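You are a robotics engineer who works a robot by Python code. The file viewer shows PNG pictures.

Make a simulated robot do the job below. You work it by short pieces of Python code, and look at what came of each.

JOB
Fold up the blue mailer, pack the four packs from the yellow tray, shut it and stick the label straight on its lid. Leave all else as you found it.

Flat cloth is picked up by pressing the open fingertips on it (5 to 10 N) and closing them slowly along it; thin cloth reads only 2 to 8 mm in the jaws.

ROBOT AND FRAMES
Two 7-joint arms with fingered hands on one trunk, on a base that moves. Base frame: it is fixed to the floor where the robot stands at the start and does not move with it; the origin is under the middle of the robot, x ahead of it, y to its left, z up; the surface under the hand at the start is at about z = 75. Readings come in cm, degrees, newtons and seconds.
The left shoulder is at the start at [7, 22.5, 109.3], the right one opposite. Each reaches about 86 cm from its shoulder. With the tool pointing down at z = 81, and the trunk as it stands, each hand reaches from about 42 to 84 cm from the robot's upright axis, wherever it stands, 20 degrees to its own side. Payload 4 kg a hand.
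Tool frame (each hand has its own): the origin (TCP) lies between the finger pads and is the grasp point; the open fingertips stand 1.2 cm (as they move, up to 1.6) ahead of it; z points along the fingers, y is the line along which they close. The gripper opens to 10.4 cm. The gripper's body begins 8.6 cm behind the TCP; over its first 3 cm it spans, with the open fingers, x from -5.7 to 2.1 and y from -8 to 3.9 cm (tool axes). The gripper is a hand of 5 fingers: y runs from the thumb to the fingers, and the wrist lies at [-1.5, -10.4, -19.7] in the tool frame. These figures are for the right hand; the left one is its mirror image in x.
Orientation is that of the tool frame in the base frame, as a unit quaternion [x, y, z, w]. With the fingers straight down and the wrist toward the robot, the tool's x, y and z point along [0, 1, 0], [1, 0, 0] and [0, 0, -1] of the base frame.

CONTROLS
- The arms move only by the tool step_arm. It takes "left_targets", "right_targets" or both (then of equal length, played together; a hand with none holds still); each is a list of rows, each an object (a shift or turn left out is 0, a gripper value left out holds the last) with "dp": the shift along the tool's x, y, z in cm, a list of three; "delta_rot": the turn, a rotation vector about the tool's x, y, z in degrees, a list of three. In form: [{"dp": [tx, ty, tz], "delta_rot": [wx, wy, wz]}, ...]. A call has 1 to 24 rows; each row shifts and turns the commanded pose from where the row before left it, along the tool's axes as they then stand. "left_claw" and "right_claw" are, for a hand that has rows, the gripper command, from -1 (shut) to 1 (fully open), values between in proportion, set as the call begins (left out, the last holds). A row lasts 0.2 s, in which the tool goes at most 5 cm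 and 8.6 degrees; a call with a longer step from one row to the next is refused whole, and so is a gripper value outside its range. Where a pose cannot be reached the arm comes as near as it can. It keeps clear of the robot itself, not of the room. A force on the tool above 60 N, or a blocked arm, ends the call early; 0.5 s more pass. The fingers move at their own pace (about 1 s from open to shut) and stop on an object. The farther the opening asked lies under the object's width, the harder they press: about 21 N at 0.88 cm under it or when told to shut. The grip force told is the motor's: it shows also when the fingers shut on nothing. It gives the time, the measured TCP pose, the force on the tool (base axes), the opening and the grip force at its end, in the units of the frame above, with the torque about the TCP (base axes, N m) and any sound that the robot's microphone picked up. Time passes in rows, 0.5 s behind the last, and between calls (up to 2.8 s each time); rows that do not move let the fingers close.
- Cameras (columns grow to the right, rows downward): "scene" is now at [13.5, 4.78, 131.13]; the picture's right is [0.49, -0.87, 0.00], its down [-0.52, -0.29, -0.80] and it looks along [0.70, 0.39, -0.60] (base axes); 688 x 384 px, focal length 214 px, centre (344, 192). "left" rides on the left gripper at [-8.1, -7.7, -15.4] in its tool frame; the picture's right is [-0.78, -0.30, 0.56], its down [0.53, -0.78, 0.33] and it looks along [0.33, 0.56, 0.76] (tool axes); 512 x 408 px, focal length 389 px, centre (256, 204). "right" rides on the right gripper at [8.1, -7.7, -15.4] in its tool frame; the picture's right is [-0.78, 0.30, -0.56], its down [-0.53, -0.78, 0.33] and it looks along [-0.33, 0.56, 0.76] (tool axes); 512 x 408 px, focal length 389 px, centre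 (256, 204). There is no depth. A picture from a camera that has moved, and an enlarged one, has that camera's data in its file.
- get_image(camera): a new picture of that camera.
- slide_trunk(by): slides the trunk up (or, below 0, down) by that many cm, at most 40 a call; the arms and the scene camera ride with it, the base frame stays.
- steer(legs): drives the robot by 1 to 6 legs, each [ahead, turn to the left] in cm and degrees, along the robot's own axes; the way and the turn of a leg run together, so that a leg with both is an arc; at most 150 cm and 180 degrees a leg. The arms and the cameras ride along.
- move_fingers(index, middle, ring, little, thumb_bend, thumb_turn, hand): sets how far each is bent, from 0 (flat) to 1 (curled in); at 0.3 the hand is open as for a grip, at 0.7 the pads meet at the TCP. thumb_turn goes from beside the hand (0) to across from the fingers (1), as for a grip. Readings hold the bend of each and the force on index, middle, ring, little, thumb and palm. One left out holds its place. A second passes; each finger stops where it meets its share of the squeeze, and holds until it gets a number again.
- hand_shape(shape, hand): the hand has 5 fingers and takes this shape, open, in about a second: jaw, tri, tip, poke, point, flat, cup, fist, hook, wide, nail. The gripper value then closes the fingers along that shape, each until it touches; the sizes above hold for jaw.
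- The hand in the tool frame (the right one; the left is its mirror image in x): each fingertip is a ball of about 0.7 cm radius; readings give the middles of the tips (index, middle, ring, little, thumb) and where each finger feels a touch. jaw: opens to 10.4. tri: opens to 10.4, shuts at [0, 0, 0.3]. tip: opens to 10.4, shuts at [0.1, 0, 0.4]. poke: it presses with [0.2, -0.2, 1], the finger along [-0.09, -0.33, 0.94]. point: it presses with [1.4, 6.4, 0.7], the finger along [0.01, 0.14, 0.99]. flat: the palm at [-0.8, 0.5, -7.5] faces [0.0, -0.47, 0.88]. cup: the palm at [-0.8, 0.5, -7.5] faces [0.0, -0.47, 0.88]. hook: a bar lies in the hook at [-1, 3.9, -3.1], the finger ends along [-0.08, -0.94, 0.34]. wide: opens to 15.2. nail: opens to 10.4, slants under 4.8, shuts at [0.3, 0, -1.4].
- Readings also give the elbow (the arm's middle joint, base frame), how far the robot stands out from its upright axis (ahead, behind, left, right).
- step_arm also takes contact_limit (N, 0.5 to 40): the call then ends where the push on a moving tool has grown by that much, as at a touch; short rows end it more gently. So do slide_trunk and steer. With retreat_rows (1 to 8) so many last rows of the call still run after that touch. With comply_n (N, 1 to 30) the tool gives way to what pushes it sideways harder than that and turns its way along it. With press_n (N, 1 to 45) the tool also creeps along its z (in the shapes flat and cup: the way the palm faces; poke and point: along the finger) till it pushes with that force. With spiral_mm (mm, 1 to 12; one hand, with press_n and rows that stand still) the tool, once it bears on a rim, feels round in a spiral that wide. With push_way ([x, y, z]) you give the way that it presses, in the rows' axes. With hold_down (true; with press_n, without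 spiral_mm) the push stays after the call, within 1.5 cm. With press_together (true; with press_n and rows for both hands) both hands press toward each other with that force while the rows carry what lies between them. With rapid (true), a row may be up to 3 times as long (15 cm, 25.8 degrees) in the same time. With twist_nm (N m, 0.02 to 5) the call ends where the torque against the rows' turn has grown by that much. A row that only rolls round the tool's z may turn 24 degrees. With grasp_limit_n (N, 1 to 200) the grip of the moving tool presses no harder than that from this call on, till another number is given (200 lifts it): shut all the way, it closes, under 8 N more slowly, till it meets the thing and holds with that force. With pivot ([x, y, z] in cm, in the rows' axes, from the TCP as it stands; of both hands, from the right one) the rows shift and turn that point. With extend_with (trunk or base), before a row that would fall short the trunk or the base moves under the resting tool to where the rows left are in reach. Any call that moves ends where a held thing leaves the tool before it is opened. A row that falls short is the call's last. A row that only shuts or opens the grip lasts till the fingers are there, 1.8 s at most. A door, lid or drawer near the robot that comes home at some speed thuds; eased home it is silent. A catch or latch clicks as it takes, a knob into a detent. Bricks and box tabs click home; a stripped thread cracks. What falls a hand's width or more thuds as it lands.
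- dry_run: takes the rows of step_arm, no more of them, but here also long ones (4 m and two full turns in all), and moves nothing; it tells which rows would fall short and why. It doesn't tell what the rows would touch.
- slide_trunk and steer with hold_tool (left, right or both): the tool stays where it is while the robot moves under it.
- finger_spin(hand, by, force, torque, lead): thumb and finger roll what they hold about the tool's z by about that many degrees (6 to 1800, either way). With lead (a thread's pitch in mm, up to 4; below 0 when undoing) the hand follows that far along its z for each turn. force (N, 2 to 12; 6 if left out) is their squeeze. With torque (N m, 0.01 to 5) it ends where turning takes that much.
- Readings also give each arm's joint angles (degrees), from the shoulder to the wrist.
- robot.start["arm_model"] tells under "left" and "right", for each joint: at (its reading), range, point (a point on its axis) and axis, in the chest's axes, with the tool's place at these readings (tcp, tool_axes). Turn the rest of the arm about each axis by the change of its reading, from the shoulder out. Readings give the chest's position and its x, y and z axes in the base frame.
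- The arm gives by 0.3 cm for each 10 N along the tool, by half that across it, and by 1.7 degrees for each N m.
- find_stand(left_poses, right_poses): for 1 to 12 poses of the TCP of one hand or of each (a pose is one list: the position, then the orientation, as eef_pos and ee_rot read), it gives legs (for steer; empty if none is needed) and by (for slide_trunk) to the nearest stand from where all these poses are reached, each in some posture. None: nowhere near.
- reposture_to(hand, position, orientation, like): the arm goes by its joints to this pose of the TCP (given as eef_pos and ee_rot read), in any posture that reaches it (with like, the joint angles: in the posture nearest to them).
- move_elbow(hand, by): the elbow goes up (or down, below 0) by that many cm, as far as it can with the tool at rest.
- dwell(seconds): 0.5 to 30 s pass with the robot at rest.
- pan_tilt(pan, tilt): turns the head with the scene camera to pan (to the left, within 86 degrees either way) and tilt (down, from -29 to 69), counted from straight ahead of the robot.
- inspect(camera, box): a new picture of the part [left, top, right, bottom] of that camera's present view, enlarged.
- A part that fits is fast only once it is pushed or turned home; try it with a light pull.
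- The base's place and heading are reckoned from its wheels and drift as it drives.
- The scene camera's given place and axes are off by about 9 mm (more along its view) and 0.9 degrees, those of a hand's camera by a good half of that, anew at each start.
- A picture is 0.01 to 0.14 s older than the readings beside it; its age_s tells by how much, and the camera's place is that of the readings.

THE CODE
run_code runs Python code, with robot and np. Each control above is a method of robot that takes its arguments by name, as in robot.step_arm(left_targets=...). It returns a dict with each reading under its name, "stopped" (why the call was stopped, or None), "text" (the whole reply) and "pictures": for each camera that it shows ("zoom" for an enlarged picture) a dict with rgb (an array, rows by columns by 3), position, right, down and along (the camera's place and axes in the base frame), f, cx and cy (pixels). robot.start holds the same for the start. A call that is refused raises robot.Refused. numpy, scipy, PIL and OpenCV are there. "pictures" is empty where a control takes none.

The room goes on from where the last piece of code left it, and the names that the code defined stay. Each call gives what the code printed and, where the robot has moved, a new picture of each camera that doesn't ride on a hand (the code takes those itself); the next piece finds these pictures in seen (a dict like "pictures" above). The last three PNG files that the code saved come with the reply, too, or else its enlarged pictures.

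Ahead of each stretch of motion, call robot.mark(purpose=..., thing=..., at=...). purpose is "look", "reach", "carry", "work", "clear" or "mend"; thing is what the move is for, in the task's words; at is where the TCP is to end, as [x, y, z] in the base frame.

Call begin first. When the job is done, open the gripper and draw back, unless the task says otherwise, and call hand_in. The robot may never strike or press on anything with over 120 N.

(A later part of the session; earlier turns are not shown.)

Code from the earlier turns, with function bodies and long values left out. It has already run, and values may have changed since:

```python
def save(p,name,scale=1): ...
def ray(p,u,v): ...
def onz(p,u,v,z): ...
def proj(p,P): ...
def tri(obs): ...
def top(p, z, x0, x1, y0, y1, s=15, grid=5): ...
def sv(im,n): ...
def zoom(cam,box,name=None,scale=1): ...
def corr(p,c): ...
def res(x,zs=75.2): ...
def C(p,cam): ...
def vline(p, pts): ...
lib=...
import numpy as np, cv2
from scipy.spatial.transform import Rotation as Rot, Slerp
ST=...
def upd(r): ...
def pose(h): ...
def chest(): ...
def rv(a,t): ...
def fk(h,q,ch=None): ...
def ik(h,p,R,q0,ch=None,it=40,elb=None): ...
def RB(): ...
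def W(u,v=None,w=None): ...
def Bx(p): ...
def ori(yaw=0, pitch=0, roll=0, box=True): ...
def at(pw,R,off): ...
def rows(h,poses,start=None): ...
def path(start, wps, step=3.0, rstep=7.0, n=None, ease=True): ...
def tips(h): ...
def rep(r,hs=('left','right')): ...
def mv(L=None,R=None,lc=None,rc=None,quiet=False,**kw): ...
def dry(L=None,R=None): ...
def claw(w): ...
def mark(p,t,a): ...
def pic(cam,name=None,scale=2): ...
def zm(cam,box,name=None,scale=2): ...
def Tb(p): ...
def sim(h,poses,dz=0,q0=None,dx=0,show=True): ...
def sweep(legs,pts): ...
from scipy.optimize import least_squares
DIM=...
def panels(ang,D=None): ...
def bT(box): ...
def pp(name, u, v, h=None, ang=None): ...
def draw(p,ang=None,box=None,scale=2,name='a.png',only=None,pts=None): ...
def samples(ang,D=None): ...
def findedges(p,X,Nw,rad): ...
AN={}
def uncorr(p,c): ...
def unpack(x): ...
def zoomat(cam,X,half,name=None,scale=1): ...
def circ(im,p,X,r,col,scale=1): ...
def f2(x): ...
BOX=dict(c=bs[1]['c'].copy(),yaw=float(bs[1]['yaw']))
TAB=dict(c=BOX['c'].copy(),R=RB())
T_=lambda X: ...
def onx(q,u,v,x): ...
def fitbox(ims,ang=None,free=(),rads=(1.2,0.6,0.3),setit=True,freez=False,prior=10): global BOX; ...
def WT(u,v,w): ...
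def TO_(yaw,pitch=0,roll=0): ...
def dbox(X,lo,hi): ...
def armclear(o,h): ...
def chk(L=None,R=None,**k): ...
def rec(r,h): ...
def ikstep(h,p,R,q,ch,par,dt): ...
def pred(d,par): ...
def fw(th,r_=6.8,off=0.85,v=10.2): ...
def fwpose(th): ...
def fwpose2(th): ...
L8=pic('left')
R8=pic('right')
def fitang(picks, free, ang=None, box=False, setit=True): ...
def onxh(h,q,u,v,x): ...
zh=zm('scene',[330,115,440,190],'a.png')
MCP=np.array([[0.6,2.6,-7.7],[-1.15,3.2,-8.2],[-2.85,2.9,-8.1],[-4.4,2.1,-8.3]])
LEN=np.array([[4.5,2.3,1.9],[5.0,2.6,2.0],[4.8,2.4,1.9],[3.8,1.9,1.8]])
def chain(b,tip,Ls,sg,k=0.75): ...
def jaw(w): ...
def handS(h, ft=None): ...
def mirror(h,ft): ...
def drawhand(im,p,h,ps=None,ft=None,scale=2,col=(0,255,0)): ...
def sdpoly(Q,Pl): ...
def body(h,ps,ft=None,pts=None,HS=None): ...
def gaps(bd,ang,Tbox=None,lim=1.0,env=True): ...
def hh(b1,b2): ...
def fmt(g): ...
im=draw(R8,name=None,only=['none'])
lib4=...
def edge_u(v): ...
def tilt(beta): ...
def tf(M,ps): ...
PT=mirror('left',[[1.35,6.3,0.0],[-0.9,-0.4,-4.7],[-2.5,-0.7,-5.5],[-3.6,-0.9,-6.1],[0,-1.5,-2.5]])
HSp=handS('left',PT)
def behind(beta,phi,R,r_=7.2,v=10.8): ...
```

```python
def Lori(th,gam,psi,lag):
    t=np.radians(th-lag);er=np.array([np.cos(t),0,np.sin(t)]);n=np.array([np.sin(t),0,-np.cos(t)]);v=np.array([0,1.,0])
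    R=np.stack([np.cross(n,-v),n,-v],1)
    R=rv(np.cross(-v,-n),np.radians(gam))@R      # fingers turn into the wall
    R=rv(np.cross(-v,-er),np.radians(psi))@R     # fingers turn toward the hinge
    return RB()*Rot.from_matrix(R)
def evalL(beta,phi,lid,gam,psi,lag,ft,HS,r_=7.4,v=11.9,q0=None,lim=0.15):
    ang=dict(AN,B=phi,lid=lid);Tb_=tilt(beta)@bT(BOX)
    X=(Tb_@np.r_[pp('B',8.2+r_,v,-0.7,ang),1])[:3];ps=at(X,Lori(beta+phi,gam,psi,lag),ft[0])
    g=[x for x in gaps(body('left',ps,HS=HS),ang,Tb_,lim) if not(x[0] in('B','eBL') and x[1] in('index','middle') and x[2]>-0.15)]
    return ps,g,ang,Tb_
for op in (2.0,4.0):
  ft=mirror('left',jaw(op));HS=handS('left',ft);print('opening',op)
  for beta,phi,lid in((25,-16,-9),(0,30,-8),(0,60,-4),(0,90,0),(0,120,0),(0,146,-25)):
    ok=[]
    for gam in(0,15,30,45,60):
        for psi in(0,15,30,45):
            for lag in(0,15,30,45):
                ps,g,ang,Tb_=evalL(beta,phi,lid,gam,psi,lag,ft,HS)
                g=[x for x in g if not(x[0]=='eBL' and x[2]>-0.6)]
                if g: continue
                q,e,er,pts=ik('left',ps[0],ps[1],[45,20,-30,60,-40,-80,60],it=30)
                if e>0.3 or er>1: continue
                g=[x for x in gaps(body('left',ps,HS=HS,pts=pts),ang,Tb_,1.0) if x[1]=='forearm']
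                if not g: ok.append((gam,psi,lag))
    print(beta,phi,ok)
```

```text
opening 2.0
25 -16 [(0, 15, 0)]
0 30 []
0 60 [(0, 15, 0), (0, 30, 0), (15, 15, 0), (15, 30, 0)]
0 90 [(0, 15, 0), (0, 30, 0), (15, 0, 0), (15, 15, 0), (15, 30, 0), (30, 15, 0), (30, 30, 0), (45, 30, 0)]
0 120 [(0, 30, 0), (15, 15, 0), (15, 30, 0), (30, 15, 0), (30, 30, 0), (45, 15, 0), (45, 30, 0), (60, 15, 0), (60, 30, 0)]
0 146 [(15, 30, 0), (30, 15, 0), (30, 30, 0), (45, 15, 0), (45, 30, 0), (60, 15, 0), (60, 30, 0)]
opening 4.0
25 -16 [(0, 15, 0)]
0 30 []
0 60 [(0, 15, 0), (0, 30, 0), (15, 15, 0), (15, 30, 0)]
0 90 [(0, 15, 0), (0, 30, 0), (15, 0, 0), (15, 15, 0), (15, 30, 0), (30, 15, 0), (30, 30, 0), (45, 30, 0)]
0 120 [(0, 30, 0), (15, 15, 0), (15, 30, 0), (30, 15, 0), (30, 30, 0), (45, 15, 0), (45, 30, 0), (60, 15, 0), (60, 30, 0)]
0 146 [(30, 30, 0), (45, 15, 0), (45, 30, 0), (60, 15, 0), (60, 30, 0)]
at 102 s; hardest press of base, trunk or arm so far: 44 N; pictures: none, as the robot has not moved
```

```python
ftL=mirror('left',jaw(3.5));HSL=handS('left',ftL);ftR=jaw(3.3);HSR=handS('right',ftR)
RH=(W(-4.8,7.3,0.16+0.7+0.75+0.2),TO_(0,0))
def stageL(beta,phi,lid,v=11.9,dn=0):
    th=beta+phi;gam=np.interp(th,[10,40,90,146],[0,0,15,45]);psi=np.interp(th,[10,60,146],[14,20,26]);lag=np.interp(th,[10,35,60],[0,0,0])
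    ang=dict(AN,B=phi,lid=lid);Tb_=tilt(beta)@bT(BOX)
    X=(Tb_@np.r_[pp('B',8.2+7.3,v,-0.7-dn,ang),1])[:3];return at(X,Lori(th,gam,psi,lag),ftL[0]),ang,Tb_
ST_=[(25,-16,-9,22,1.0),(25,-16,-9,11.9,0.6),(25,0,-9,11.9,0),(15,18,-8,11.9,0),(5,38,-7,11.9,0),(0,55,-5,11.9,0),(0,75,-2,11.9,0),(0,95,0,11.9,0),(0,120,0,11.9,0),(0,135,-15,11.9,0),(0,146,-26,11.9,0)]
pl,Rl=pose('left');first=stageL(*ST_[0])[0]
pre=path((pl,Rl),[(W(-4,22,16),Slerp([0,1],Rot.concatenate([Rl,first[1]]))(0.4)),(first[0]+[0,0,6],first[1]),first],step=3,rstep=8)
print(len(pre));o=sim('left',pre);armclear(o,'left');q=o[-1][0];prev=first
for s_ in ST_:
    ps,ang,Tb_=stageL(*s_);o=sim('left',path(prev,[ps],n=4),q0=q,show=False);q,e,er,pts=o[-1];prev=ps
    bl=body('left',ps,HS=HSL,pts=pts);rp=tf(tilt(s_[0]),RH);qr,e2,er2,ptr=ik('right',rp[0],rp[1],[20,10,-30,100,10,-90,20]);br=body('right',rp,HS=HSR,pts=ptr)
    print(s_,'err %.1f %.1f'%(e,er),q.round(0),'elb',Tb(pts[3]).round(0),'wr',Tb(pts[5]).round(0),'\n    L:',fmt(gaps(bl,ang,Tb_,0.4)),'\n    R:',fmt(gaps(br,ang,Tb_,0.4)),hh(bl,br))
```

```text
19
left dz 0 maxerr 0.7 1.1 q [ 74.   8. -22.   2.  73. -93.  56.] elbowT [-32.  37.  29.] wristT [-3. 41. 20.] elbow v range 37.0 46.0
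    left clear {'wall': 47.6, 'table': 15.0, 'stand': 10.6, 'card': 4.0}
(25, -16, -9, 22, 1.0) err 0.6 0.4 [ 73.   9. -23.   2.  73. -93.  57.] elb [-32.  37.  29.] wr [-3. 41. 19.] 
    L: CARD/cam:-2.1 CARD/palm:1.5 CARD/ring:2.9 CARD/wrist:2.7 
    R: base/index:0.3 base/middle:0.2 base/thumb:0.3 F/thenar:-0.5 F/thumb:-0.8 ('ring', 'index', 19.5)
(25, -16, -9, 11.9, 0.6) err 93.0 46.8 [ 170.   -2.  -13.    2.   83. -114. -172.] elb [-61.  32.  69.] wr [-54.  31. 100.] 
    L:  
    R: base/index:0.3 base/middle:0.2 base/thumb:0.3 F/thenar:-0.5 F/thumb:-0.8 ('little', 'index', 13.6)
(25, 0, -9, 11.9, 0) err 89.1 44.4 [ 170.  -23.   -3.    2.   93. -112. -172.] elb [-61.  20.  67.] wr [-56.   8.  95.] 
    L: B/index:0.0 B/middle:0.0 eBL/index:0.1 eBL/little:0.1 eBL/middle:0.0 eBL/ring:0.1 
    R: base/index:0.3 base/middle:0.2 base/thumb:0.3 F/thenar:-0.5 F/thumb:-0.8 ('little', 'index', 13.8)
(15, 18, -8, 11.9, 0) err 90.4 53.3 [ 170.  -23.   -8.    2.   88. -104. -172.] elb [-61.  20.  66.] wr [-56.   8.  95.] 
    L: B/index:0.0 B/middle:0.0 eBL/index:0.1 eBL/little:0.1 eBL/middle:0.0 eBL/ring:0.1 
    R: base/index:0.3 base/middle:0.2 base/thumb:0.3 F/thenar:-0.5 F/thumb:-0.8 ('thumb', 'middle', 13.4)
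(5, 38, -7, 11.9, 0) err 88.4 62.9 [ 170.  -23.  -10.    2.   87. -113. -172.] elb [-61.  20.  66.] wr [-56.   8.  95.] 
    L: B/index:0.0 B/middle:0.0 eBL/index:0.1 eBL/little:0.1 eBL/middle:0.0 eBL/ring:0.1 
    R: base/index:0.3 base/middle:0.2 base/thumb:0.3 F/thenar:-0.5 F/thumb:-0.8 ('thumb', 'middle', 11.5)
(0, 55, -5, 11.9, 0) err 91.7 72.5 [ 170.  -23.   -4.    2.   92. -109. -172.] elb [-61.  20.  67.] wr [-56.   8.  95.] 
    L: B/index:0.0 B/middle:0.0 eBL/index:0.1 eBL/little:0.2 eBL/middle:0.0 eBL/ring:0.1 
    R: base/index:0.3 base/middle:0.2 base/thumb:0.3 F/thenar:-0.5 F/thumb:-0.8 TABLE/index:0.4 TABLE/middle:0.4 ('thumb', 'index', 9.8)
(0, 75, -2, 11.9, 0) err 89.2 91.4 [ 170.  -23.   -9.    2.   87. -105. -172.] elb [-61.  20.  66.] wr [-56.   8.  95.] 
    L: B/index:0.0 B/middle:0.0 eBL/index:0.1 eBL/little:0.4 eBL/middle:0.0 eBL/ring:0.1 
    R: base/index:0.3 base/middle:0.2 base/thumb:0.3 F/thenar:-0.5 F/thumb:-0.8 TABLE/index:0.4 TABLE/middle:0.4 ('thumb', 'index', 7.7)
(0, 95, 0, 11.9, 0) err 86.0 110.2 [ 170.  -23.   -9.    2.   88. -113. -172.] elb [-61.  20.  66.] wr [-56.   8.  95.] 
    L: B/index:0.0 B/middle:0.0 eBL/index:0.1 eBL/middle:0.0 eBL/ring:0.2 
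    R: base/index:0.3 base/middle:0.2 base/thumb:0.3 F/thenar:-0.5 F/thumb:-0.8 TABLE/index:0.4 TABLE/middle:0.4 ('thumb', 'index', 6.1)
(0, 120, 0, 11.9, 0) err 89.5 132.5 [ 170.  -23.   -4.    2.   93. -108. -172.] elb [-61.  20.  67.] wr [-56.   8.  95.] 
    L: B/index:0.0 B/middle:0.0 eBL/index:0.1 eBL/middle:0.0 eBL/ring:0.3 
    R: base/index:0.3 base/middle:0.2 base/thumb:0.3 F/thenar:-0.5 F/thumb:-0.8 TABLE/index:0.4 TABLE/middle:0.4 ('thumb', 'index', 5.4)
(0, 135, -15, 11.9, 0) err 89.4 146.4 [ 170.  -23.  -11.    2.   87. -102. -172.] elb [-61.  20.  66.] wr [-56.   8.  95.] 
    L: B/index:0.0 B/middle:0.0 eBL/index:0.1 eBL/middle:0.0 eBL/ring:0.3 
    R: base/index:0.3 base/middle:0.2 base/thumb:0.3 F/thenar:-0.5 F/thumb:-0.8 lid/middle:0.3 TABLE/index:0.4 TABLE/middle:0.4 ('index', 'index', 4.7)
(0, 146, -26, 11.9, 0) err 86.0 156.1 [ 170.  -23.  -12.    2.   86. -114. -172.] elb [-61.  20.  66.] wr [-56.   8.  95.] 
    L: B/index:0.0 B/middle:0.1 eBL/index:0.1 eBL/middle:-0.0 eBL/ring:0.3 
    R: base/index:0.3 base/middle:0.2 base/thumb:0.3 F/thenar:-0.5 F/thumb:-0.8 lid/index:-0.4 lid/little:-0.4 lid/middle:-1.0 lid/palm:-1.1 lid/ring:-1.0 TABLE/index:0.4 TABLE/middle:0.4 ('index', 'index', 4.0)
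at 102 s; hardest press of base, trunk or arm so far: 44 N; pictures: none, as the robot has not moved
```

```python
lib=lib.replace("Ji=J.T@np.linalg.inv(J@J.T+0.3*np.eye(6))","Ji=J.T@np.linalg.inv(J@J.T+(0.3 if q[3]>25 else 30)*np.eye(6))").replace("np.abs(dq).max()+1e-9))","np.abs(dq).max()+1e-9)*0.5)")
open('lib.py','w').write(lib);exec(lib)
def earflex(bd,ang,Tb_,k='eBL'):
    for a_ in range(0,91,5):
        an=dict(ang);an[k]=a_
        g=gaps(bd,an,Tb_,0.3,env=False)
        if not [x for x in g if x[0]==k and x[2]<-0.05]: return a_,an
    return 99,an
def stage(beta,phi,lid,v,gam,psi,lag,dn=0,r_=7.3):
    ang=dict(AN,B=phi,lid=lid);Tb_=tilt(beta)@bT(BOX)
    X=(Tb_@np.r_[pp('B',8.2+r_,v,-0.7-dn,ang),1])[:3];return at(X,Lori(beta+phi,gam,psi,lag),ftL[0]),ang,Tb_
def test(args,q0):
    ps,ang,Tb_=stage(*args);q,e,er,pts=ik('left',ps[0],ps[1],q0,it=50);bl=body('left',ps,HS=HSL,pts=pts);fl,an=earflex(bl,ang,Tb_)
    print(args,'err %.1f'%e,q.round(0),'elb',Tb(pts[3]).round(0),'wr',Tb(pts[5]).round(0),'flex',fl,fmt(gaps(bl,an,Tb_,0.3)));return q
q0=[45,20,-30,60,60,-80,60]
for a_ in [(25,-16,-9,21.3,-45,10,-15,0.5),(25,-16,-9,18,-30,10,-15,1.2),(25,-16,-9,15,-20,10,-15,0.9),(25,-16,-9,12,-10,10,-15,0.3),(25,-16,-9,12,-20,5,-20,0.3),(15,18,-8,11.9,-15,10,-15),(5,38,-7,11.9,-15,14,-12),(0,55,-5,11.9,-10,16,-10),(0,75,-2,11.9,0,20,-8),(0,95,0,11.9,10,22,-5),(0,120,0,11.9,25,25,-3),(0,146,-26,11.9,42,26,-3)]:
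    q0=test(a_,q0)
```

```text
(25, -16, -9, 21.3, -45, 10, -15, 0.5) err 0.0 [ 48.  18. -35.  82.  35. -90. 109.] elb [-40.  42.  16.] wr [-15.  27.  27.] flex 0 
(25, -16, -9, 18, -30, 10, -15, 1.2) err 0.0 [ 46.  16. -29.  76.  47. -84. 100.] elb [-40.  41.  15.] wr [-13.  29.  25.] flex 0 
(25, -16, -9, 15, -20, 10, -15, 0.9) err 0.0 [ 46.  13. -26.  70.  54. -82.  94.] elb [-40.  39.  15.] wr [-11.  29.  23.] flex 0 
(25, -16, -9, 12, -10, 10, -15, 0.3) err 0.0 [ 47.  10. -24.  63.  62. -81.  87.] elb [-39.  38.  15.] wr [-10.  29.  21.] flex 0 eBL/index:0.0 eBL/little:0.1 eBL/middle:0.1 eBL/palm:0.2 eBL/ring:0.2
(25, -16, -9, 12, -20, 5, -20, 0.3) err 0.0 [ 42.  12. -27.  77.  49. -75. 101.] elb [-41.  38.  13.] wr [-14.  27.  22.] flex 35 eBL/thenar:0.2
(15, 18, -8, 11.9, -15, 10, -15) err 0.0 [ 35.  15. -27.  83.  52. -61.  84.] elb [-44.  40.  11.] wr [-17.  28.  20.] flex 15 B/index:0.0 eBL/index:0.1 eBL/palm:0.0
(5, 38, -7, 11.9, -15, 14, -12) err 0.0 [ 33.  15. -28.  83.  51. -56.  77.] elb [-45.  41.  10.] wr [-18.  28.  17.] flex 10 B/index:0.0 eBL/index:0.1 eBL/little:0.1 eBL/palm:0.2 eBL/ring:0.2
(0, 55, -5, 11.9, -10, 16, -10) err 0.0 [ 30.  17. -28.  84.  58. -48.  64.] elb [-47.  42.  10.] wr [-19.  29.  15.] flex 5 B/index:0.0 eBL/index:0.1 eBL/little:0.1 eBL/ring:0.1
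(0, 75, -2, 11.9, 0, 20, -8) err 0.0 [ 28.  21. -28.  84.  75. -43.  36.] elb [-48.  44.  10.] wr [-20.  32.  13.] flex 0 B/index:0.0 B/middle:0.3 eBL/index:0.1 eBL/middle:0.2
(0, 95, 0, 11.9, 10, 22, -5) err 0.0 [ 26.  21. -26.  83.  88. -45.   9.] elb [-49.  44.   9.] wr [-20.  33.  12.] flex 0 B/index:0.0 B/middle:0.2 eBL/index:0.1 eBL/middle:0.2
(0, 120, 0, 11.9, 25, 25, -3) err 0.0 [ 25.  22. -25.  83.  95. -52. -16.] elb [-49.  44.   9.] wr [-20.  34.  12.] flex 0 B/index:0.0 B/middle:0.1 eBL/index:0.1 eBL/middle:0.1
(0, 146, -26, 11.9, 42, 26, -3) err 0.0 [ 25.  24. -27.  86.  93. -55. -36.] elb [-49.  45.   9.] wr [-21.  34.  13.] flex 0 B/index:0.0 B/middle:0.1 eBL/index:0.1 eBL/middle:0.1
at 102 s; hardest press of base, trunk or arm so far: 44 N; pictures: none, as the robot has not moved
```

```python
lib=lib.replace("    p,R=start or pose(h);out=[]","    p,R=start or cmd(h);out=[]").replace("def chest():","""def cmd(h):
    p,R=pose(h);F=np.array(ST[h+'_ft_force'],float)
    if np.linalg.norm(F)>3.5: p=p-R.apply(R.inv().apply(F)*[.015,.015,.03])
    return p,R
def chest():""")
open('lib.py','w').write(lib);exec(lib)
def trace(L=None,R=None,ftl=None,ftr=None,ang=None,Tb_=None,lim=0.3,every=1):
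    n=max(len(L or []),len(R or []));oo={}
    for h,Pp in(('left',L),('right',R)):
        Pp=list(Pp) if Pp else [pose(h)];Pp+= [Pp[-1]]*(n-len(Pp));oo[h]=(Pp,sim(h,Pp,show=bool(L if h=='left' else R)),handS(h,ftl if h=='left' else ftr))
    for i in list(range(0,n-1,every))+[n-1]:
        an=ang(i) if callable(ang) else (ang or AN);T=Tb_(i) if callable(Tb_) else Tb_
        b={h:body(h,v[0][i],HS=v[2],pts=v[1][i][3]) for h,v in oo.items()};t=''
        for h,on in(('left',L),('right',R)):
            g=gaps(b[h],an,T,lim)
            if g and (on or callable(ang)): t+=' %s: %s'%(h[0].upper(),fmt(g))
        c=hh(b['left'],b['right'])
        if c[2]<2.5: t+=' HANDS %s'%(c,)
        if t: print('  ',i,t)
    if R: armclear(oo['right'][1],'right')
ent=stage(25,-16,-9,21.3,-45,10,-15,0.5)[0]
Lwait=(ent[0]+RB().apply([0,2.0,5.5]),ent[1])
pl,Rl=pose('left');pr,Rr=pose('right')
Lp=path((pl,Rl),[(W(-6,19,13),Slerp([0,1],Rot.concatenate([Rl,ent[1]]))(0.3)),Lwait],n=20)
RH0=(W(-4.75,7.3,2.3),TO_(0,0))
Rp=path((pr,Rr),[(pr+[0,0,1.8],Rr),(W(0,2,3.6),ori(45)),(W(-3.2,6.5,3.3),TO_(5)),RH0],n=20)
print(Bx(Lwait[0]))
trace(Lp,Rp,ftL,ftR);dry(Lp,Rp)
```

```text
[12.61 22.15 13.31]
left dz 0 maxerr 0.0 0.0 q [  45.   -8.    3.   85.   -0. -107.   79.] elbowT [-40.  28.  15.] wristT [-15.  29.  33.] elbow v range 28.0 39.0
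right dz 0 maxerr 0.0 0.0 q [ 12.  -5. -31. 114. -17. -95.  25.] elbowT [-56.  -8.   5.] wristT [-34.   6.  22.] elbow v range -21.0 -8.0
   18  R: F/thumb:-0.1
   19  R: F/thenar:-0.2 F/thumb:-0.7
    right clear {'wall': 7.5, 'table': 12.5, 'stand': 39.2, 'card': 40.6}
dry: every row is in reach
at 105 s; hardest press of base, trunk or arm so far: 44 N; pictures: scene
```

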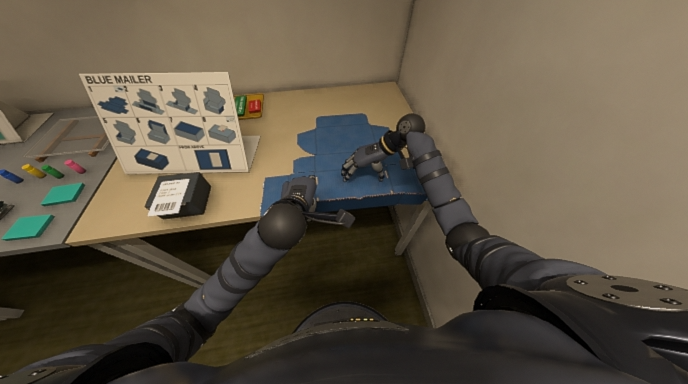

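```python
RH0=(W(-5.0,7.3,2.2),TO_(0,0))
Rp=path((pr,Rr),[(pr+[0,0,1.8],Rr),(W(0,2,3.6),ori(45)),(W(-3.2,6.5,3.3),TO_(5)),RH0],n=20)
mark('reach','bottom and back ear of the mailer',RH0[0])
r=mv(Lp,Rp,rc=claw(3.3))
if not r['stopped']:
    r=upd(robot.hand_shape(shape='jaw',hand='left'))
S7=zm('scene',[230,95,450,265]);fitbox([S7]);draw(S7,name='a.png');print(Bx(tips('right')),Tb(tips('right')))
R8=pic('right');draw(R8,name='b.png');L8=pic('left');draw(L8,name='c.png')
```

```text
clock: 110.8 | left joints allow a turn about the tool's z of: [180.0, -90.0] | right joints allow a turn about the tool's z of: [30.0, -240.0] | hardest press of base, trunk or arm so far: 44 N | stops so far: 1  
  left box [12.68 22.06 13.06] F [ 0.   0.1 -0.7] M [0.0, 0.0, -0.01] w 3.65 ff [0.1, 0.1, 0.0, 0.1, 0.0, 0.0] elb [18.88, 42.68, 90.85] q [48.4, 12.7, -22.7, 85.1, 29.4, -101.7, 101.7]
  right box [-4.94  7.1   1.61] F [-0.2  0.   0.6] M [0.02, -0.01, 0.0] w 2.94 ff [0.0, 0.2, 0.0, 0.0, 0.0, 0.0] elb [13.82, -14.85, 82.28] q [25.5, 11.8, -47.8, 114.7, 0.1, -98.8, 48.2]
fit n [148] rms 0.71 T pos [-19.57  -0.12  -0.  ] yaw 3.62 {}
[[-2.36  7.7   1.12]
 [-2.42  6.04  1.1 ]
 [-2.18  4.35  1.67]
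 [-1.95  2.81  2.8 ]
 [-7.18  7.01  1.27]] [[-21.66   7.66   1.12]
 [-21.78   6.     1.1 ]
 [-21.59   4.3    1.67]
 [-21.41   2.75   2.8 ]
 [-26.49   7.14   1.27]]
at 112 s; hardest press of base, trunk or arm so far: 44 N; pictures: scene, a.png, b.png, c.png
```

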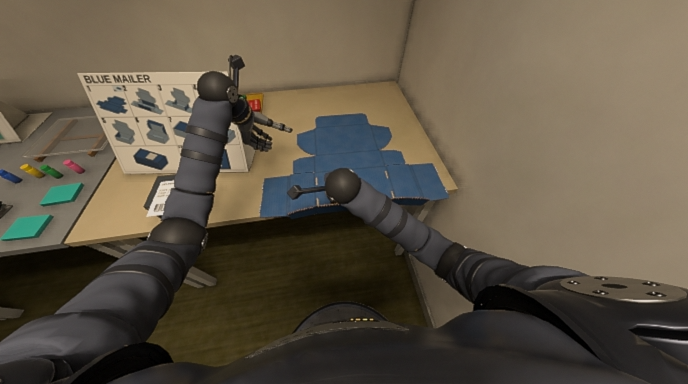

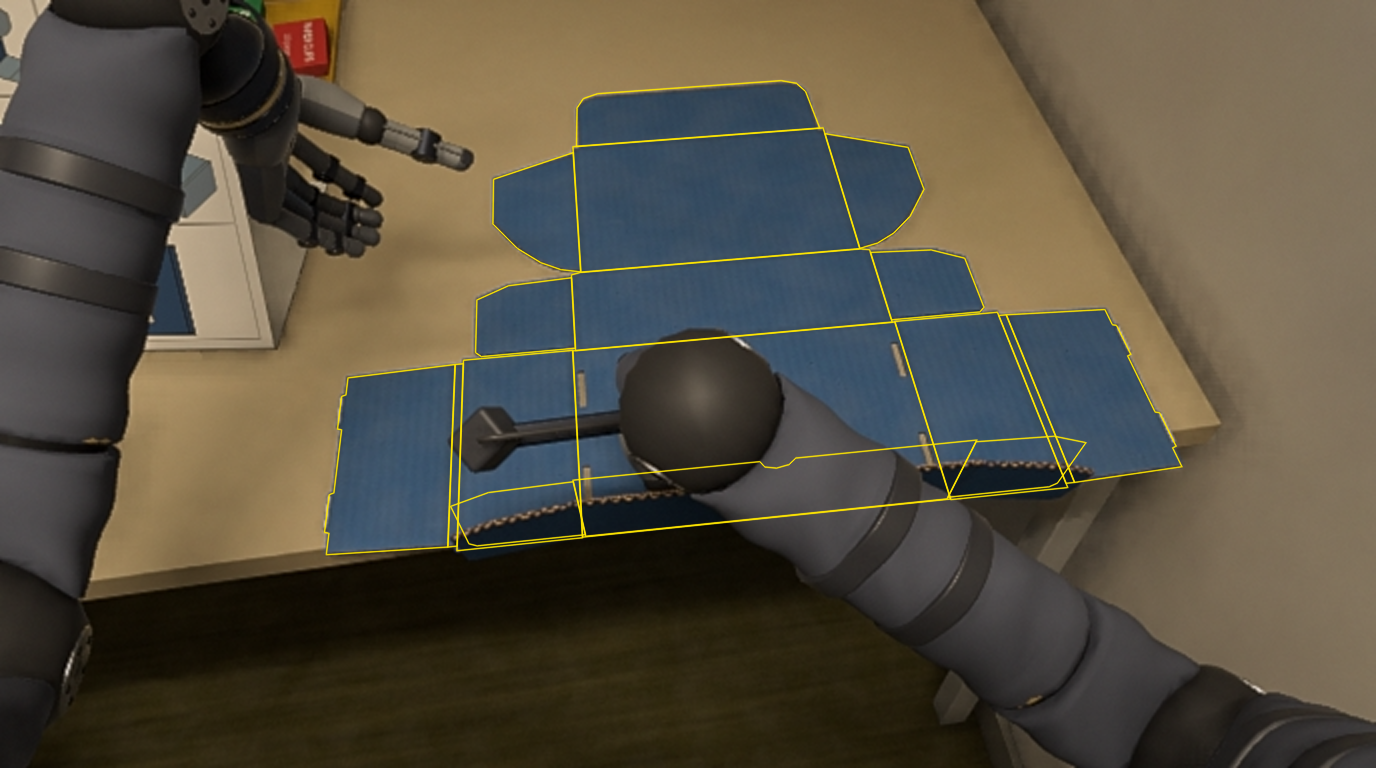

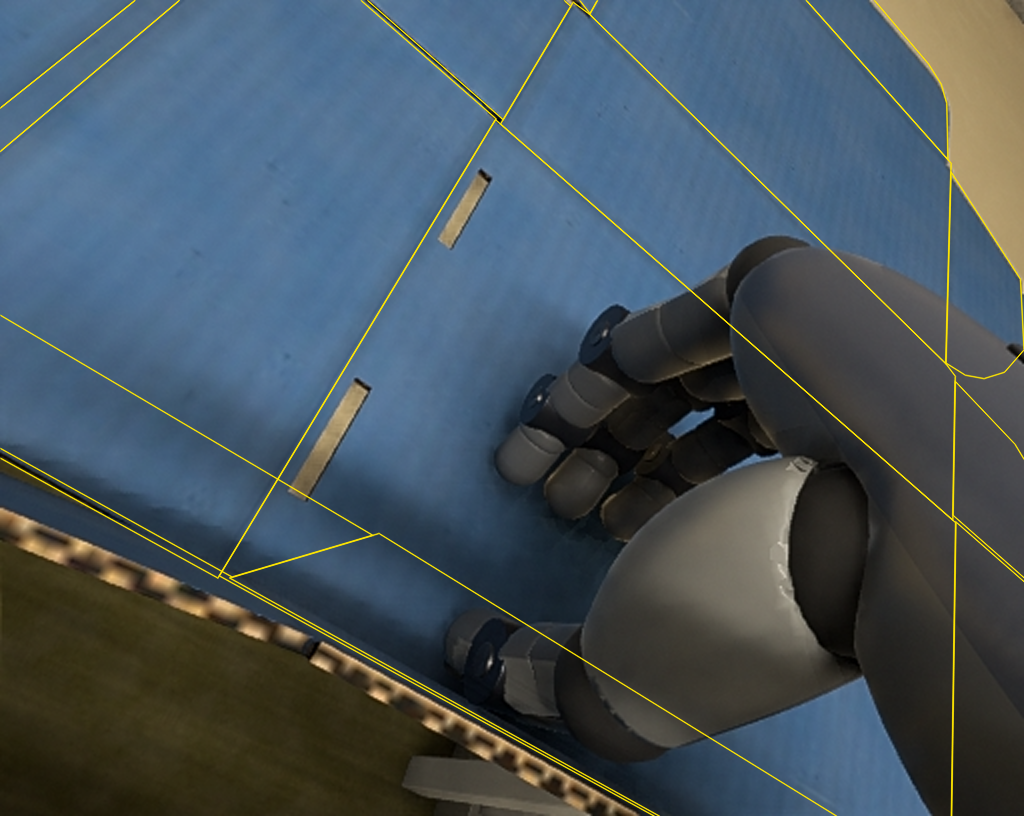

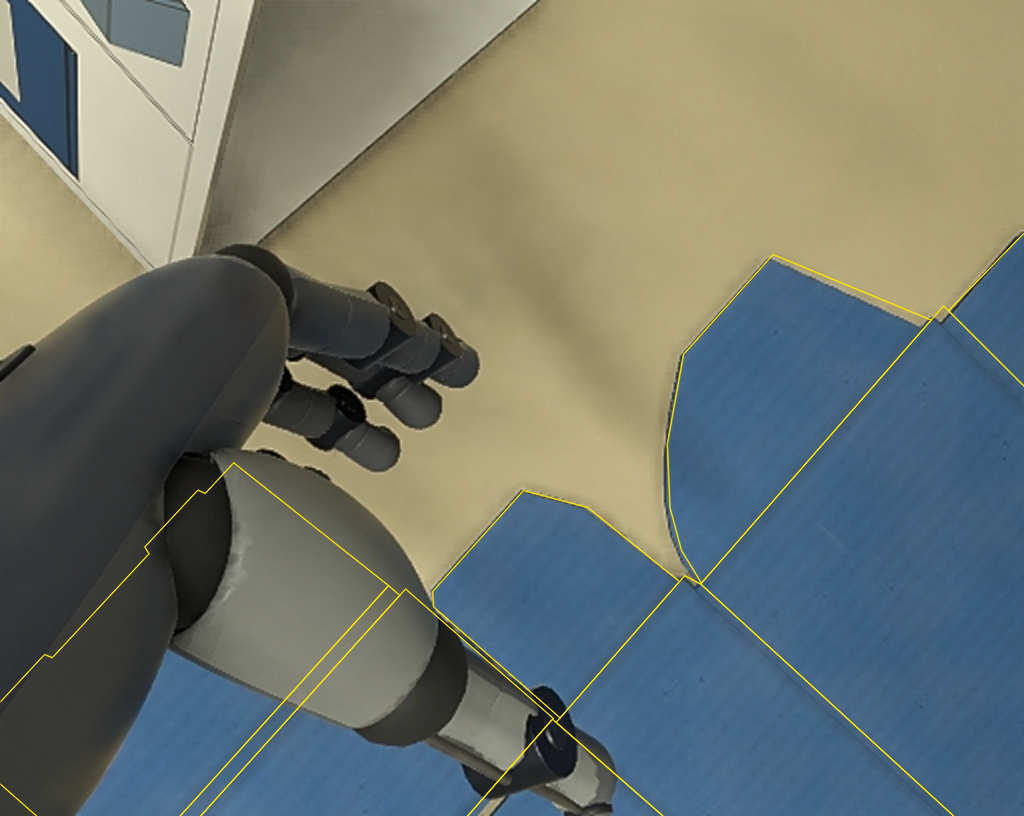

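```python
fitang([(S7,583,500,'F',-16.22,12.3),(S7,985,462,'F',-16.22,-12.3),(R8,312,650,'F',-16.22,12.34)],['F'])
z=zm('right',[180,260,400,408]);im=draw(z,name=None);sv(im,'a.png')
print(fmt(gaps(body('right',pose('right')),AN,lim=0.6)))
print(ST['right_fingertips'])
z=zm('scene',[275,165,375,225]);draw(z,name='b.png')
```

```text
{'F': np.float64(74.8)} shift [ 0. -0.  0.] res cm [-0.47  0.16 -0.19 -0.02  0.04 -0.03]
base/index:0.3 base/middle:0.3 base/thumb:0.4 F/thumb:-0.4 TABLE/index:0.4 TABLE/middle:0.4
[[0.57, 2.41, 0.45], [-1.09, 2.29, 0.48], [-2.79, 2.47, -0.09], [-4.34, 2.63, -1.22], [0.04, -2.43, 0.39]]
at 112 s; hardest press of base, trunk or arm so far: 44 N; pictures: a.png, b.png
```

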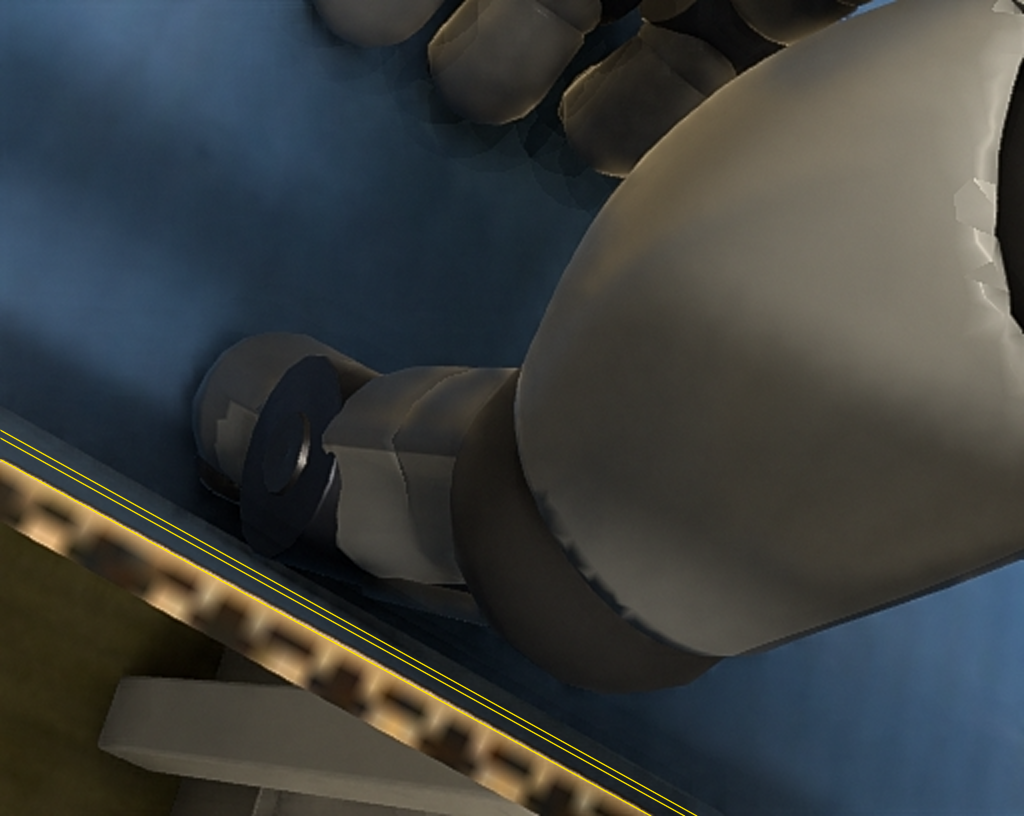

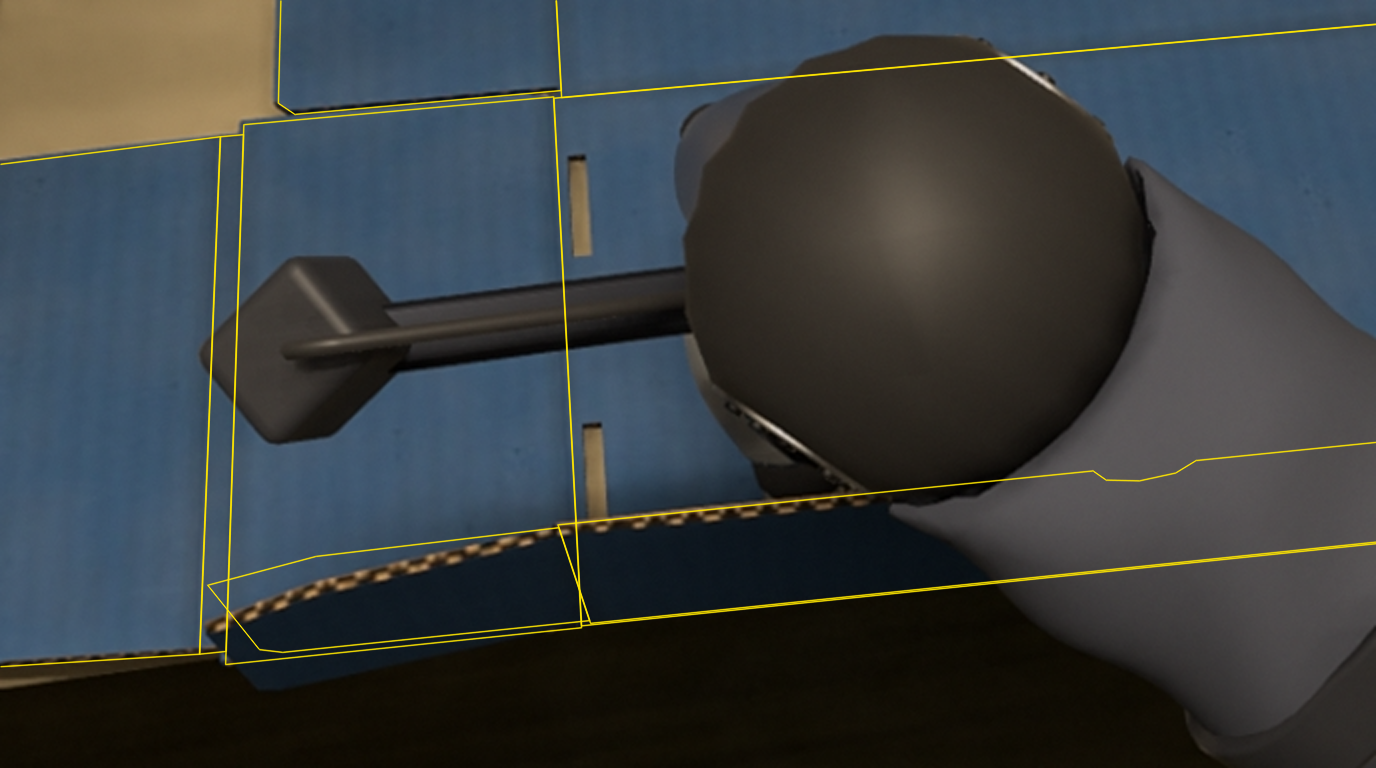

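```python
mark('work','mailer blank: rock it on the table edge',tf(tilt(25),pose('right'))[0])
RH=pose('right')
bet=np.r_[0,0,0,0,np.cumsum([1,2,3,3.5,3.5,3.5,3.5,2.5,1.5,1])]
Rp=[tf(tilt(b),RH) for b in bet]
print(fmt(gaps(body('left',pose('left')),dict(AN,B=0,lid=0),tilt(25)@bT(BOX),1.5)))
if dry(None,Rp):
    r=mv(R=Rp,press_n=20,hold_down=True)
    def drawT(p,Tb_,ang=None,name='a.png',scale=2,only=None):
        im=cv2.resize(np.array(p['rgb']).astype(np.uint8),None,fx=scale,fy=scale,interpolation=cv2.INTER_CUBIC)
        for k,(T,Pl,_) in panels(AN if ang is None else ang).items():
            if only and k not in only: continue
            X=(Tb_@T@np.array([[u,v,DIM['t'],1] for u,v in Pl]).T).T[:,:3]
            if ((X-p['position'])@p['along']).min()<2: continue
            cv2.polylines(im,[(proj(p,X)*scale*16-8).astype(np.int32)],True,(255,230,0),1,cv2.LINE_AA,4)
        if name: sv(im,name)
        return im
    S7=zm('scene',[220,85,460,265]);L8=pic('left');R8=pic('right')
    for p,n in((S7,'a.png'),(L8,'b.png'),(R8,'c.png')): drawT(p,tilt(23)@bT(BOX),dict(AN,B=-6,lid=-3),n)
```

```text
dry: every row is in reach
clock: 115.0 | right_still pressing with: 20 | right_touch: [[0.96, 2.51, 1.3], -, -, -, [0.36, -2.45, 1.21]] | right joints allow a turn about the tool's z of: [50.0, -310.0] | hardest press of base, trunk or arm so far: 44 N | stops so far: 1  
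  right box [-5.6   7.17  1.98] F [-3.  -1.  21.3] M [0.05, 0.3, 0.03] w 3.2 ff [3.2, 0.0, 0.1, 0.1, 17.3, 0.1] elb [8.46, -18.96, 80.83] q [15.9, 18.7, -58.7, 121.1, -29.3, -81.8, 59.8]
at 115 s; hardest press of base, trunk or arm so far: 44 N; pictures: scene, a.png, b.png, c.png
```

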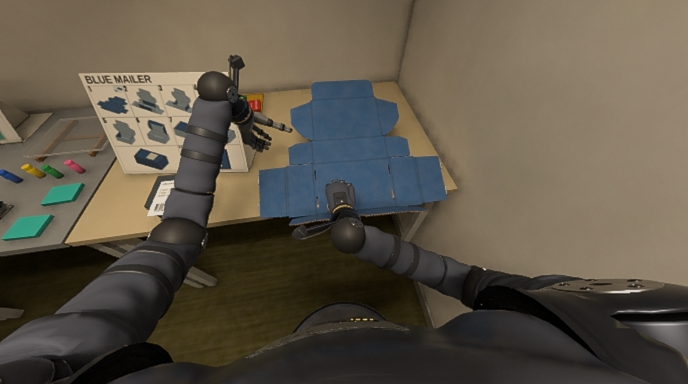

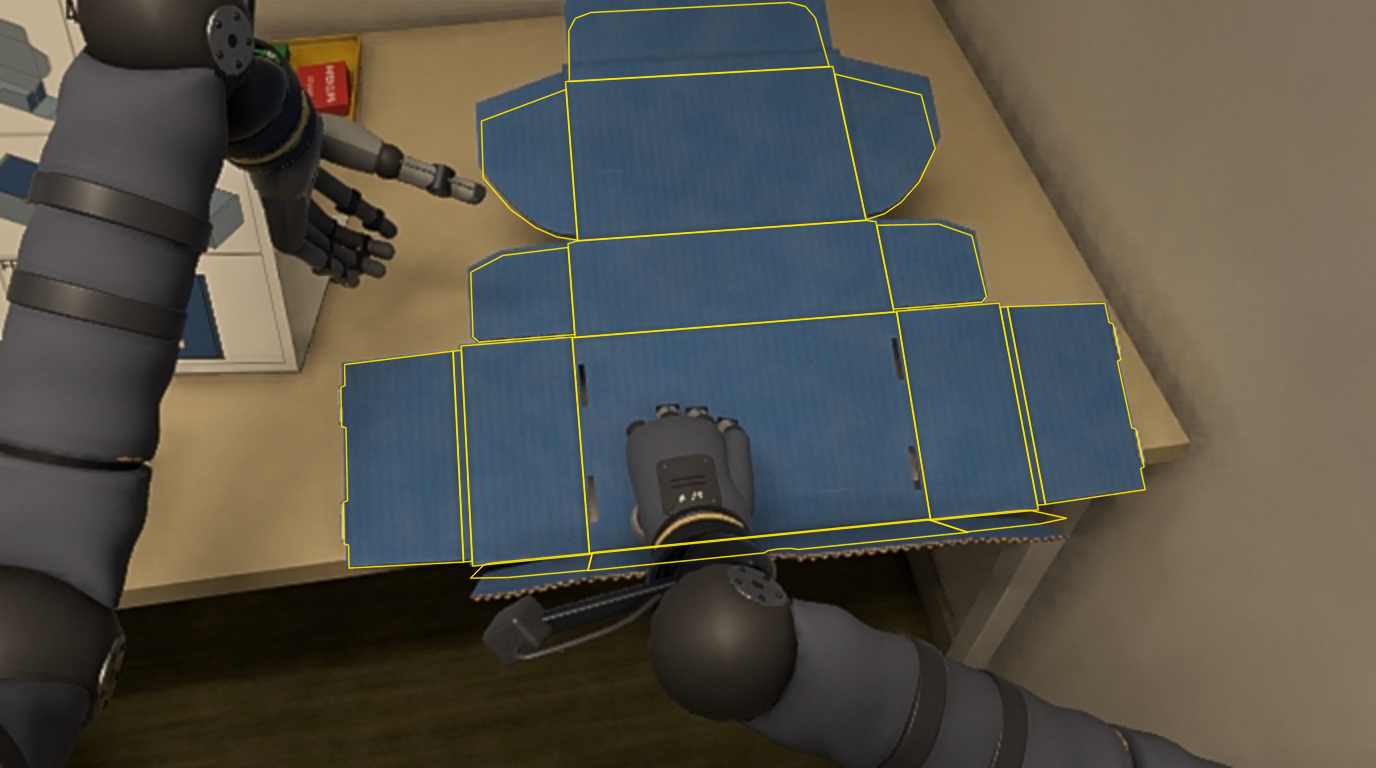

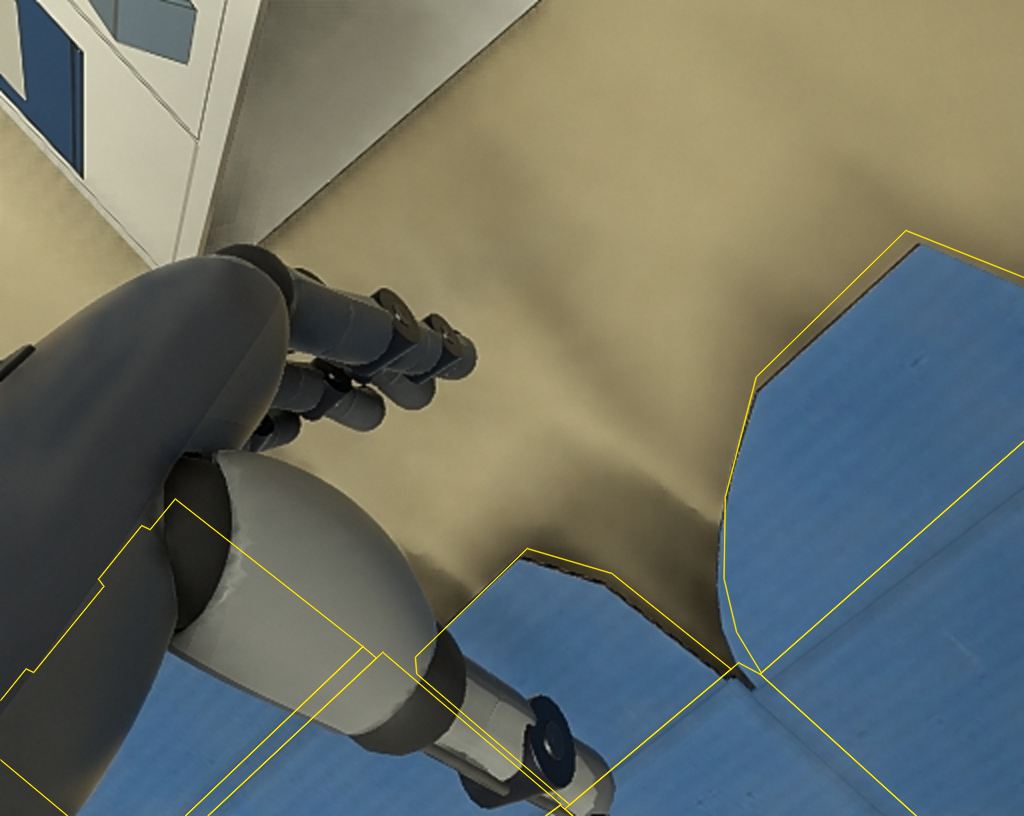

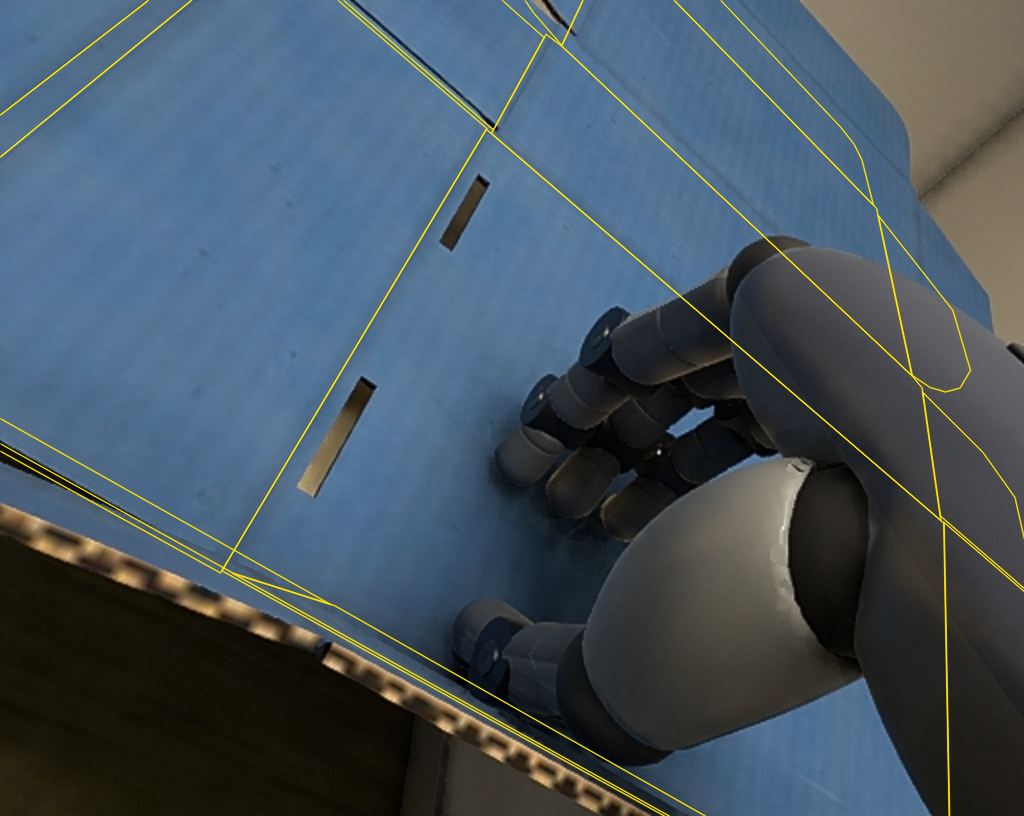

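```python
picks=[(L8,520,558,'eBL',14.44,19.91),(L8,920,244,'dL',29,18.71),(L8,757,391,'dL',23.2,18.71),(L8,752,688,'lid',16.6,11.57),(S7,476,102,'dL',29,18.71),(S7,930,76,'dR',29,-18.71),(S7,563,66,'lid',32.7,11.57),(S7,839,50,'lid',32.7,-11.57),(S7,343,364,'inL',7.53,29.32),(S7,348,568,'inL',-7.53,29.32),(S7,1106,303,'inR',7.53,-29.32),(S7,1145,489,'inR',-7.53,-29.32),(R8,497,127,'base',8.2,12.4)]
def f(x):
    b=dict(c=BOX['c']+[x[3],x[4],0],yaw=BOX['yaw']+x[5]);a=dict(AN,B=x[1],lid=x[2]);T=tilt(x[0])@bT(b);r=[]
    for p,u,v,k,a1,a2 in picks:
        X=(T@np.r_[pp(k,a1,a2,None,a),1])[:3];r+=list((proj(p,X)-[u/2,v/2])*np.linalg.norm(X-p['position'])/p['f'])
    return np.r_[r,x[3:]*0.3]
s=least_squares(f,[23,-2,0,0,0,0]);print(s.x,s.fun.round(2))
b0,B0=s.x[:2];BOX['c']=BOX['c']+[s.x[3],s.x[4],0];BOX['yaw']+=s.x[5]
KEY=[(b0,B0,-1,21.6,-45,10,-12,0.5),(b0,B0,-1,18,-30,10,-12,1.3),(b0,B0,-1,15,-19,10,-12,1.0),(b0,B0,-1,11.9,-8,12,-12,0.4)]
Lp=path(pose('left'),[stage(*k)[0] for k in KEY],step=1.6,rstep=6)
trace(Lp,None,ftL,None,dict(AN,B=B0,lid=-1),tilt(b0)@bT(BOX),0.5);dry(Lp)
```

```text
[24.8  -6.22  1.84 -0.14  0.    0.08] [ 0.01  0.08  0.28 -0.2   0.08  0.02  0.28  0.01  0.03  0.4  -0.23  0.36 -0.08 -0.3  -0.12 -0.25 -0.05  0.09  0.1   0.21  0.1  -0.02 -0.03  0.18 -0.07 -0.02
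 -0.04  0.    0.02]
left dz 0 maxerr 0.0 0.0 q [ 43.   6. -14.  68.  55. -83.  80.] elbowT [-40.  36.  13.] wristT [-11.  30.  21.] elbow v range 36.0 40.0
   10  L: eBL/index:0.4 eBL/little:0.4 eBL/ring:0.5
   11  L: B/index:0.4 eBL/index:0.4 eBL/little:0.2 eBL/palm:0.2 eBL/ring:0.3
dry: every row is in reach
at 115 s; hardest press of base, trunk or arm so far: 44 N; pictures: scene
```

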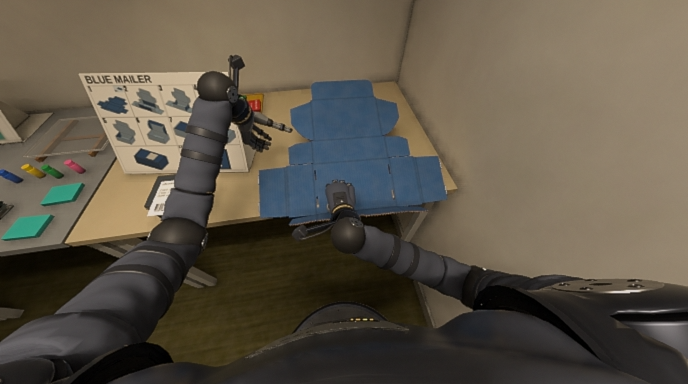

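```python
mark('reach','back wall of the mailer',Lp[-1][0])
r=mv(Lp,lc=claw(3.5));rep(r,['right'])
print(ST['left_fingertips'])
T_=tilt(b0)@bT(BOX);an=dict(AN,B=B0,lid=1)
print(fmt(gaps(body('left',pose('left')),an,T_,0.8)))
M=np.linalg.inv(T_@panels(an)['B'][0]);print((tips('left')@M[:3,:3].T+M[:3,3]))
S7=zm('scene',[230,95,380,195]);L8=pic('left')
drawT(S7,T_,an,'a.png');drawT(L8,T_,an,'b.png')
```

```text
clock: 118.6 | right_still pressing with: 20 | right_touch: [[1.02, 2.51, 1.23], -, -, -, [0.31, -2.8, 1.14]] | left joints allow a turn about the tool's z of: [110.0, -50.0] | hardest press of base, trunk or arm so far: 44 N | stops so far: 1  
  left box [12.68 12.36  9.  ] F [0.5 0.3 0.6] M [0.0, 0.04, 0.02] w 3.6 ff [0.0, 0.0, 0.0, 0.0, 0.1, 0.0] elb [17.7, 42.3, 89.18] q [44.7, 11.9, -24.4, 67.9, 63.6, -76.9, 84.0]
clock: 118.6 | right_still pressing with: 20 | right_touch: [[1.02, 2.51, 1.23], -, -, -, [0.31, -2.8, 1.14]] | left joints allow a turn about the tool's z of: [110.0, -50.0] | hardest press of base, trunk or arm so far: 44 N | stops so far: 1  
  right box [-5.65  7.2   1.91] F [-4.7 -1.2 19.1] M [0.09, 0.27, 0.05] w 3.54 ff [4.3, 0.1, 0.0, 0.0, 15.4, 0.0] elb [8.38, -18.81, 80.78] q [15.8, 18.7, -58.8, 121.2, -29.3, -81.9, 59.8]
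[[-0.59, 2.51, 0.4], [1.14, 2.44, 0.4], [2.74, 2.45, -0.02], [4.33, 2.81, -1.16], [0.02, -2.61, 0.27]]
B/index:0.5 B/middle:0.8 eBL/index:0.5 eBL/little:0.2 eBL/middle:0.6 eBL/palm:0.3 eBL/ring:0.4
[[15.74 12.25 -1.14]
 [14.06 12.57 -1.44]
 [12.6  13.29 -1.71]
 [11.34 14.75 -2.21]
 [13.96 11.84  3.68]]
at 119 s; hardest press of base, trunk or arm so far: 44 N; pictures: scene, a.png, b.png
```

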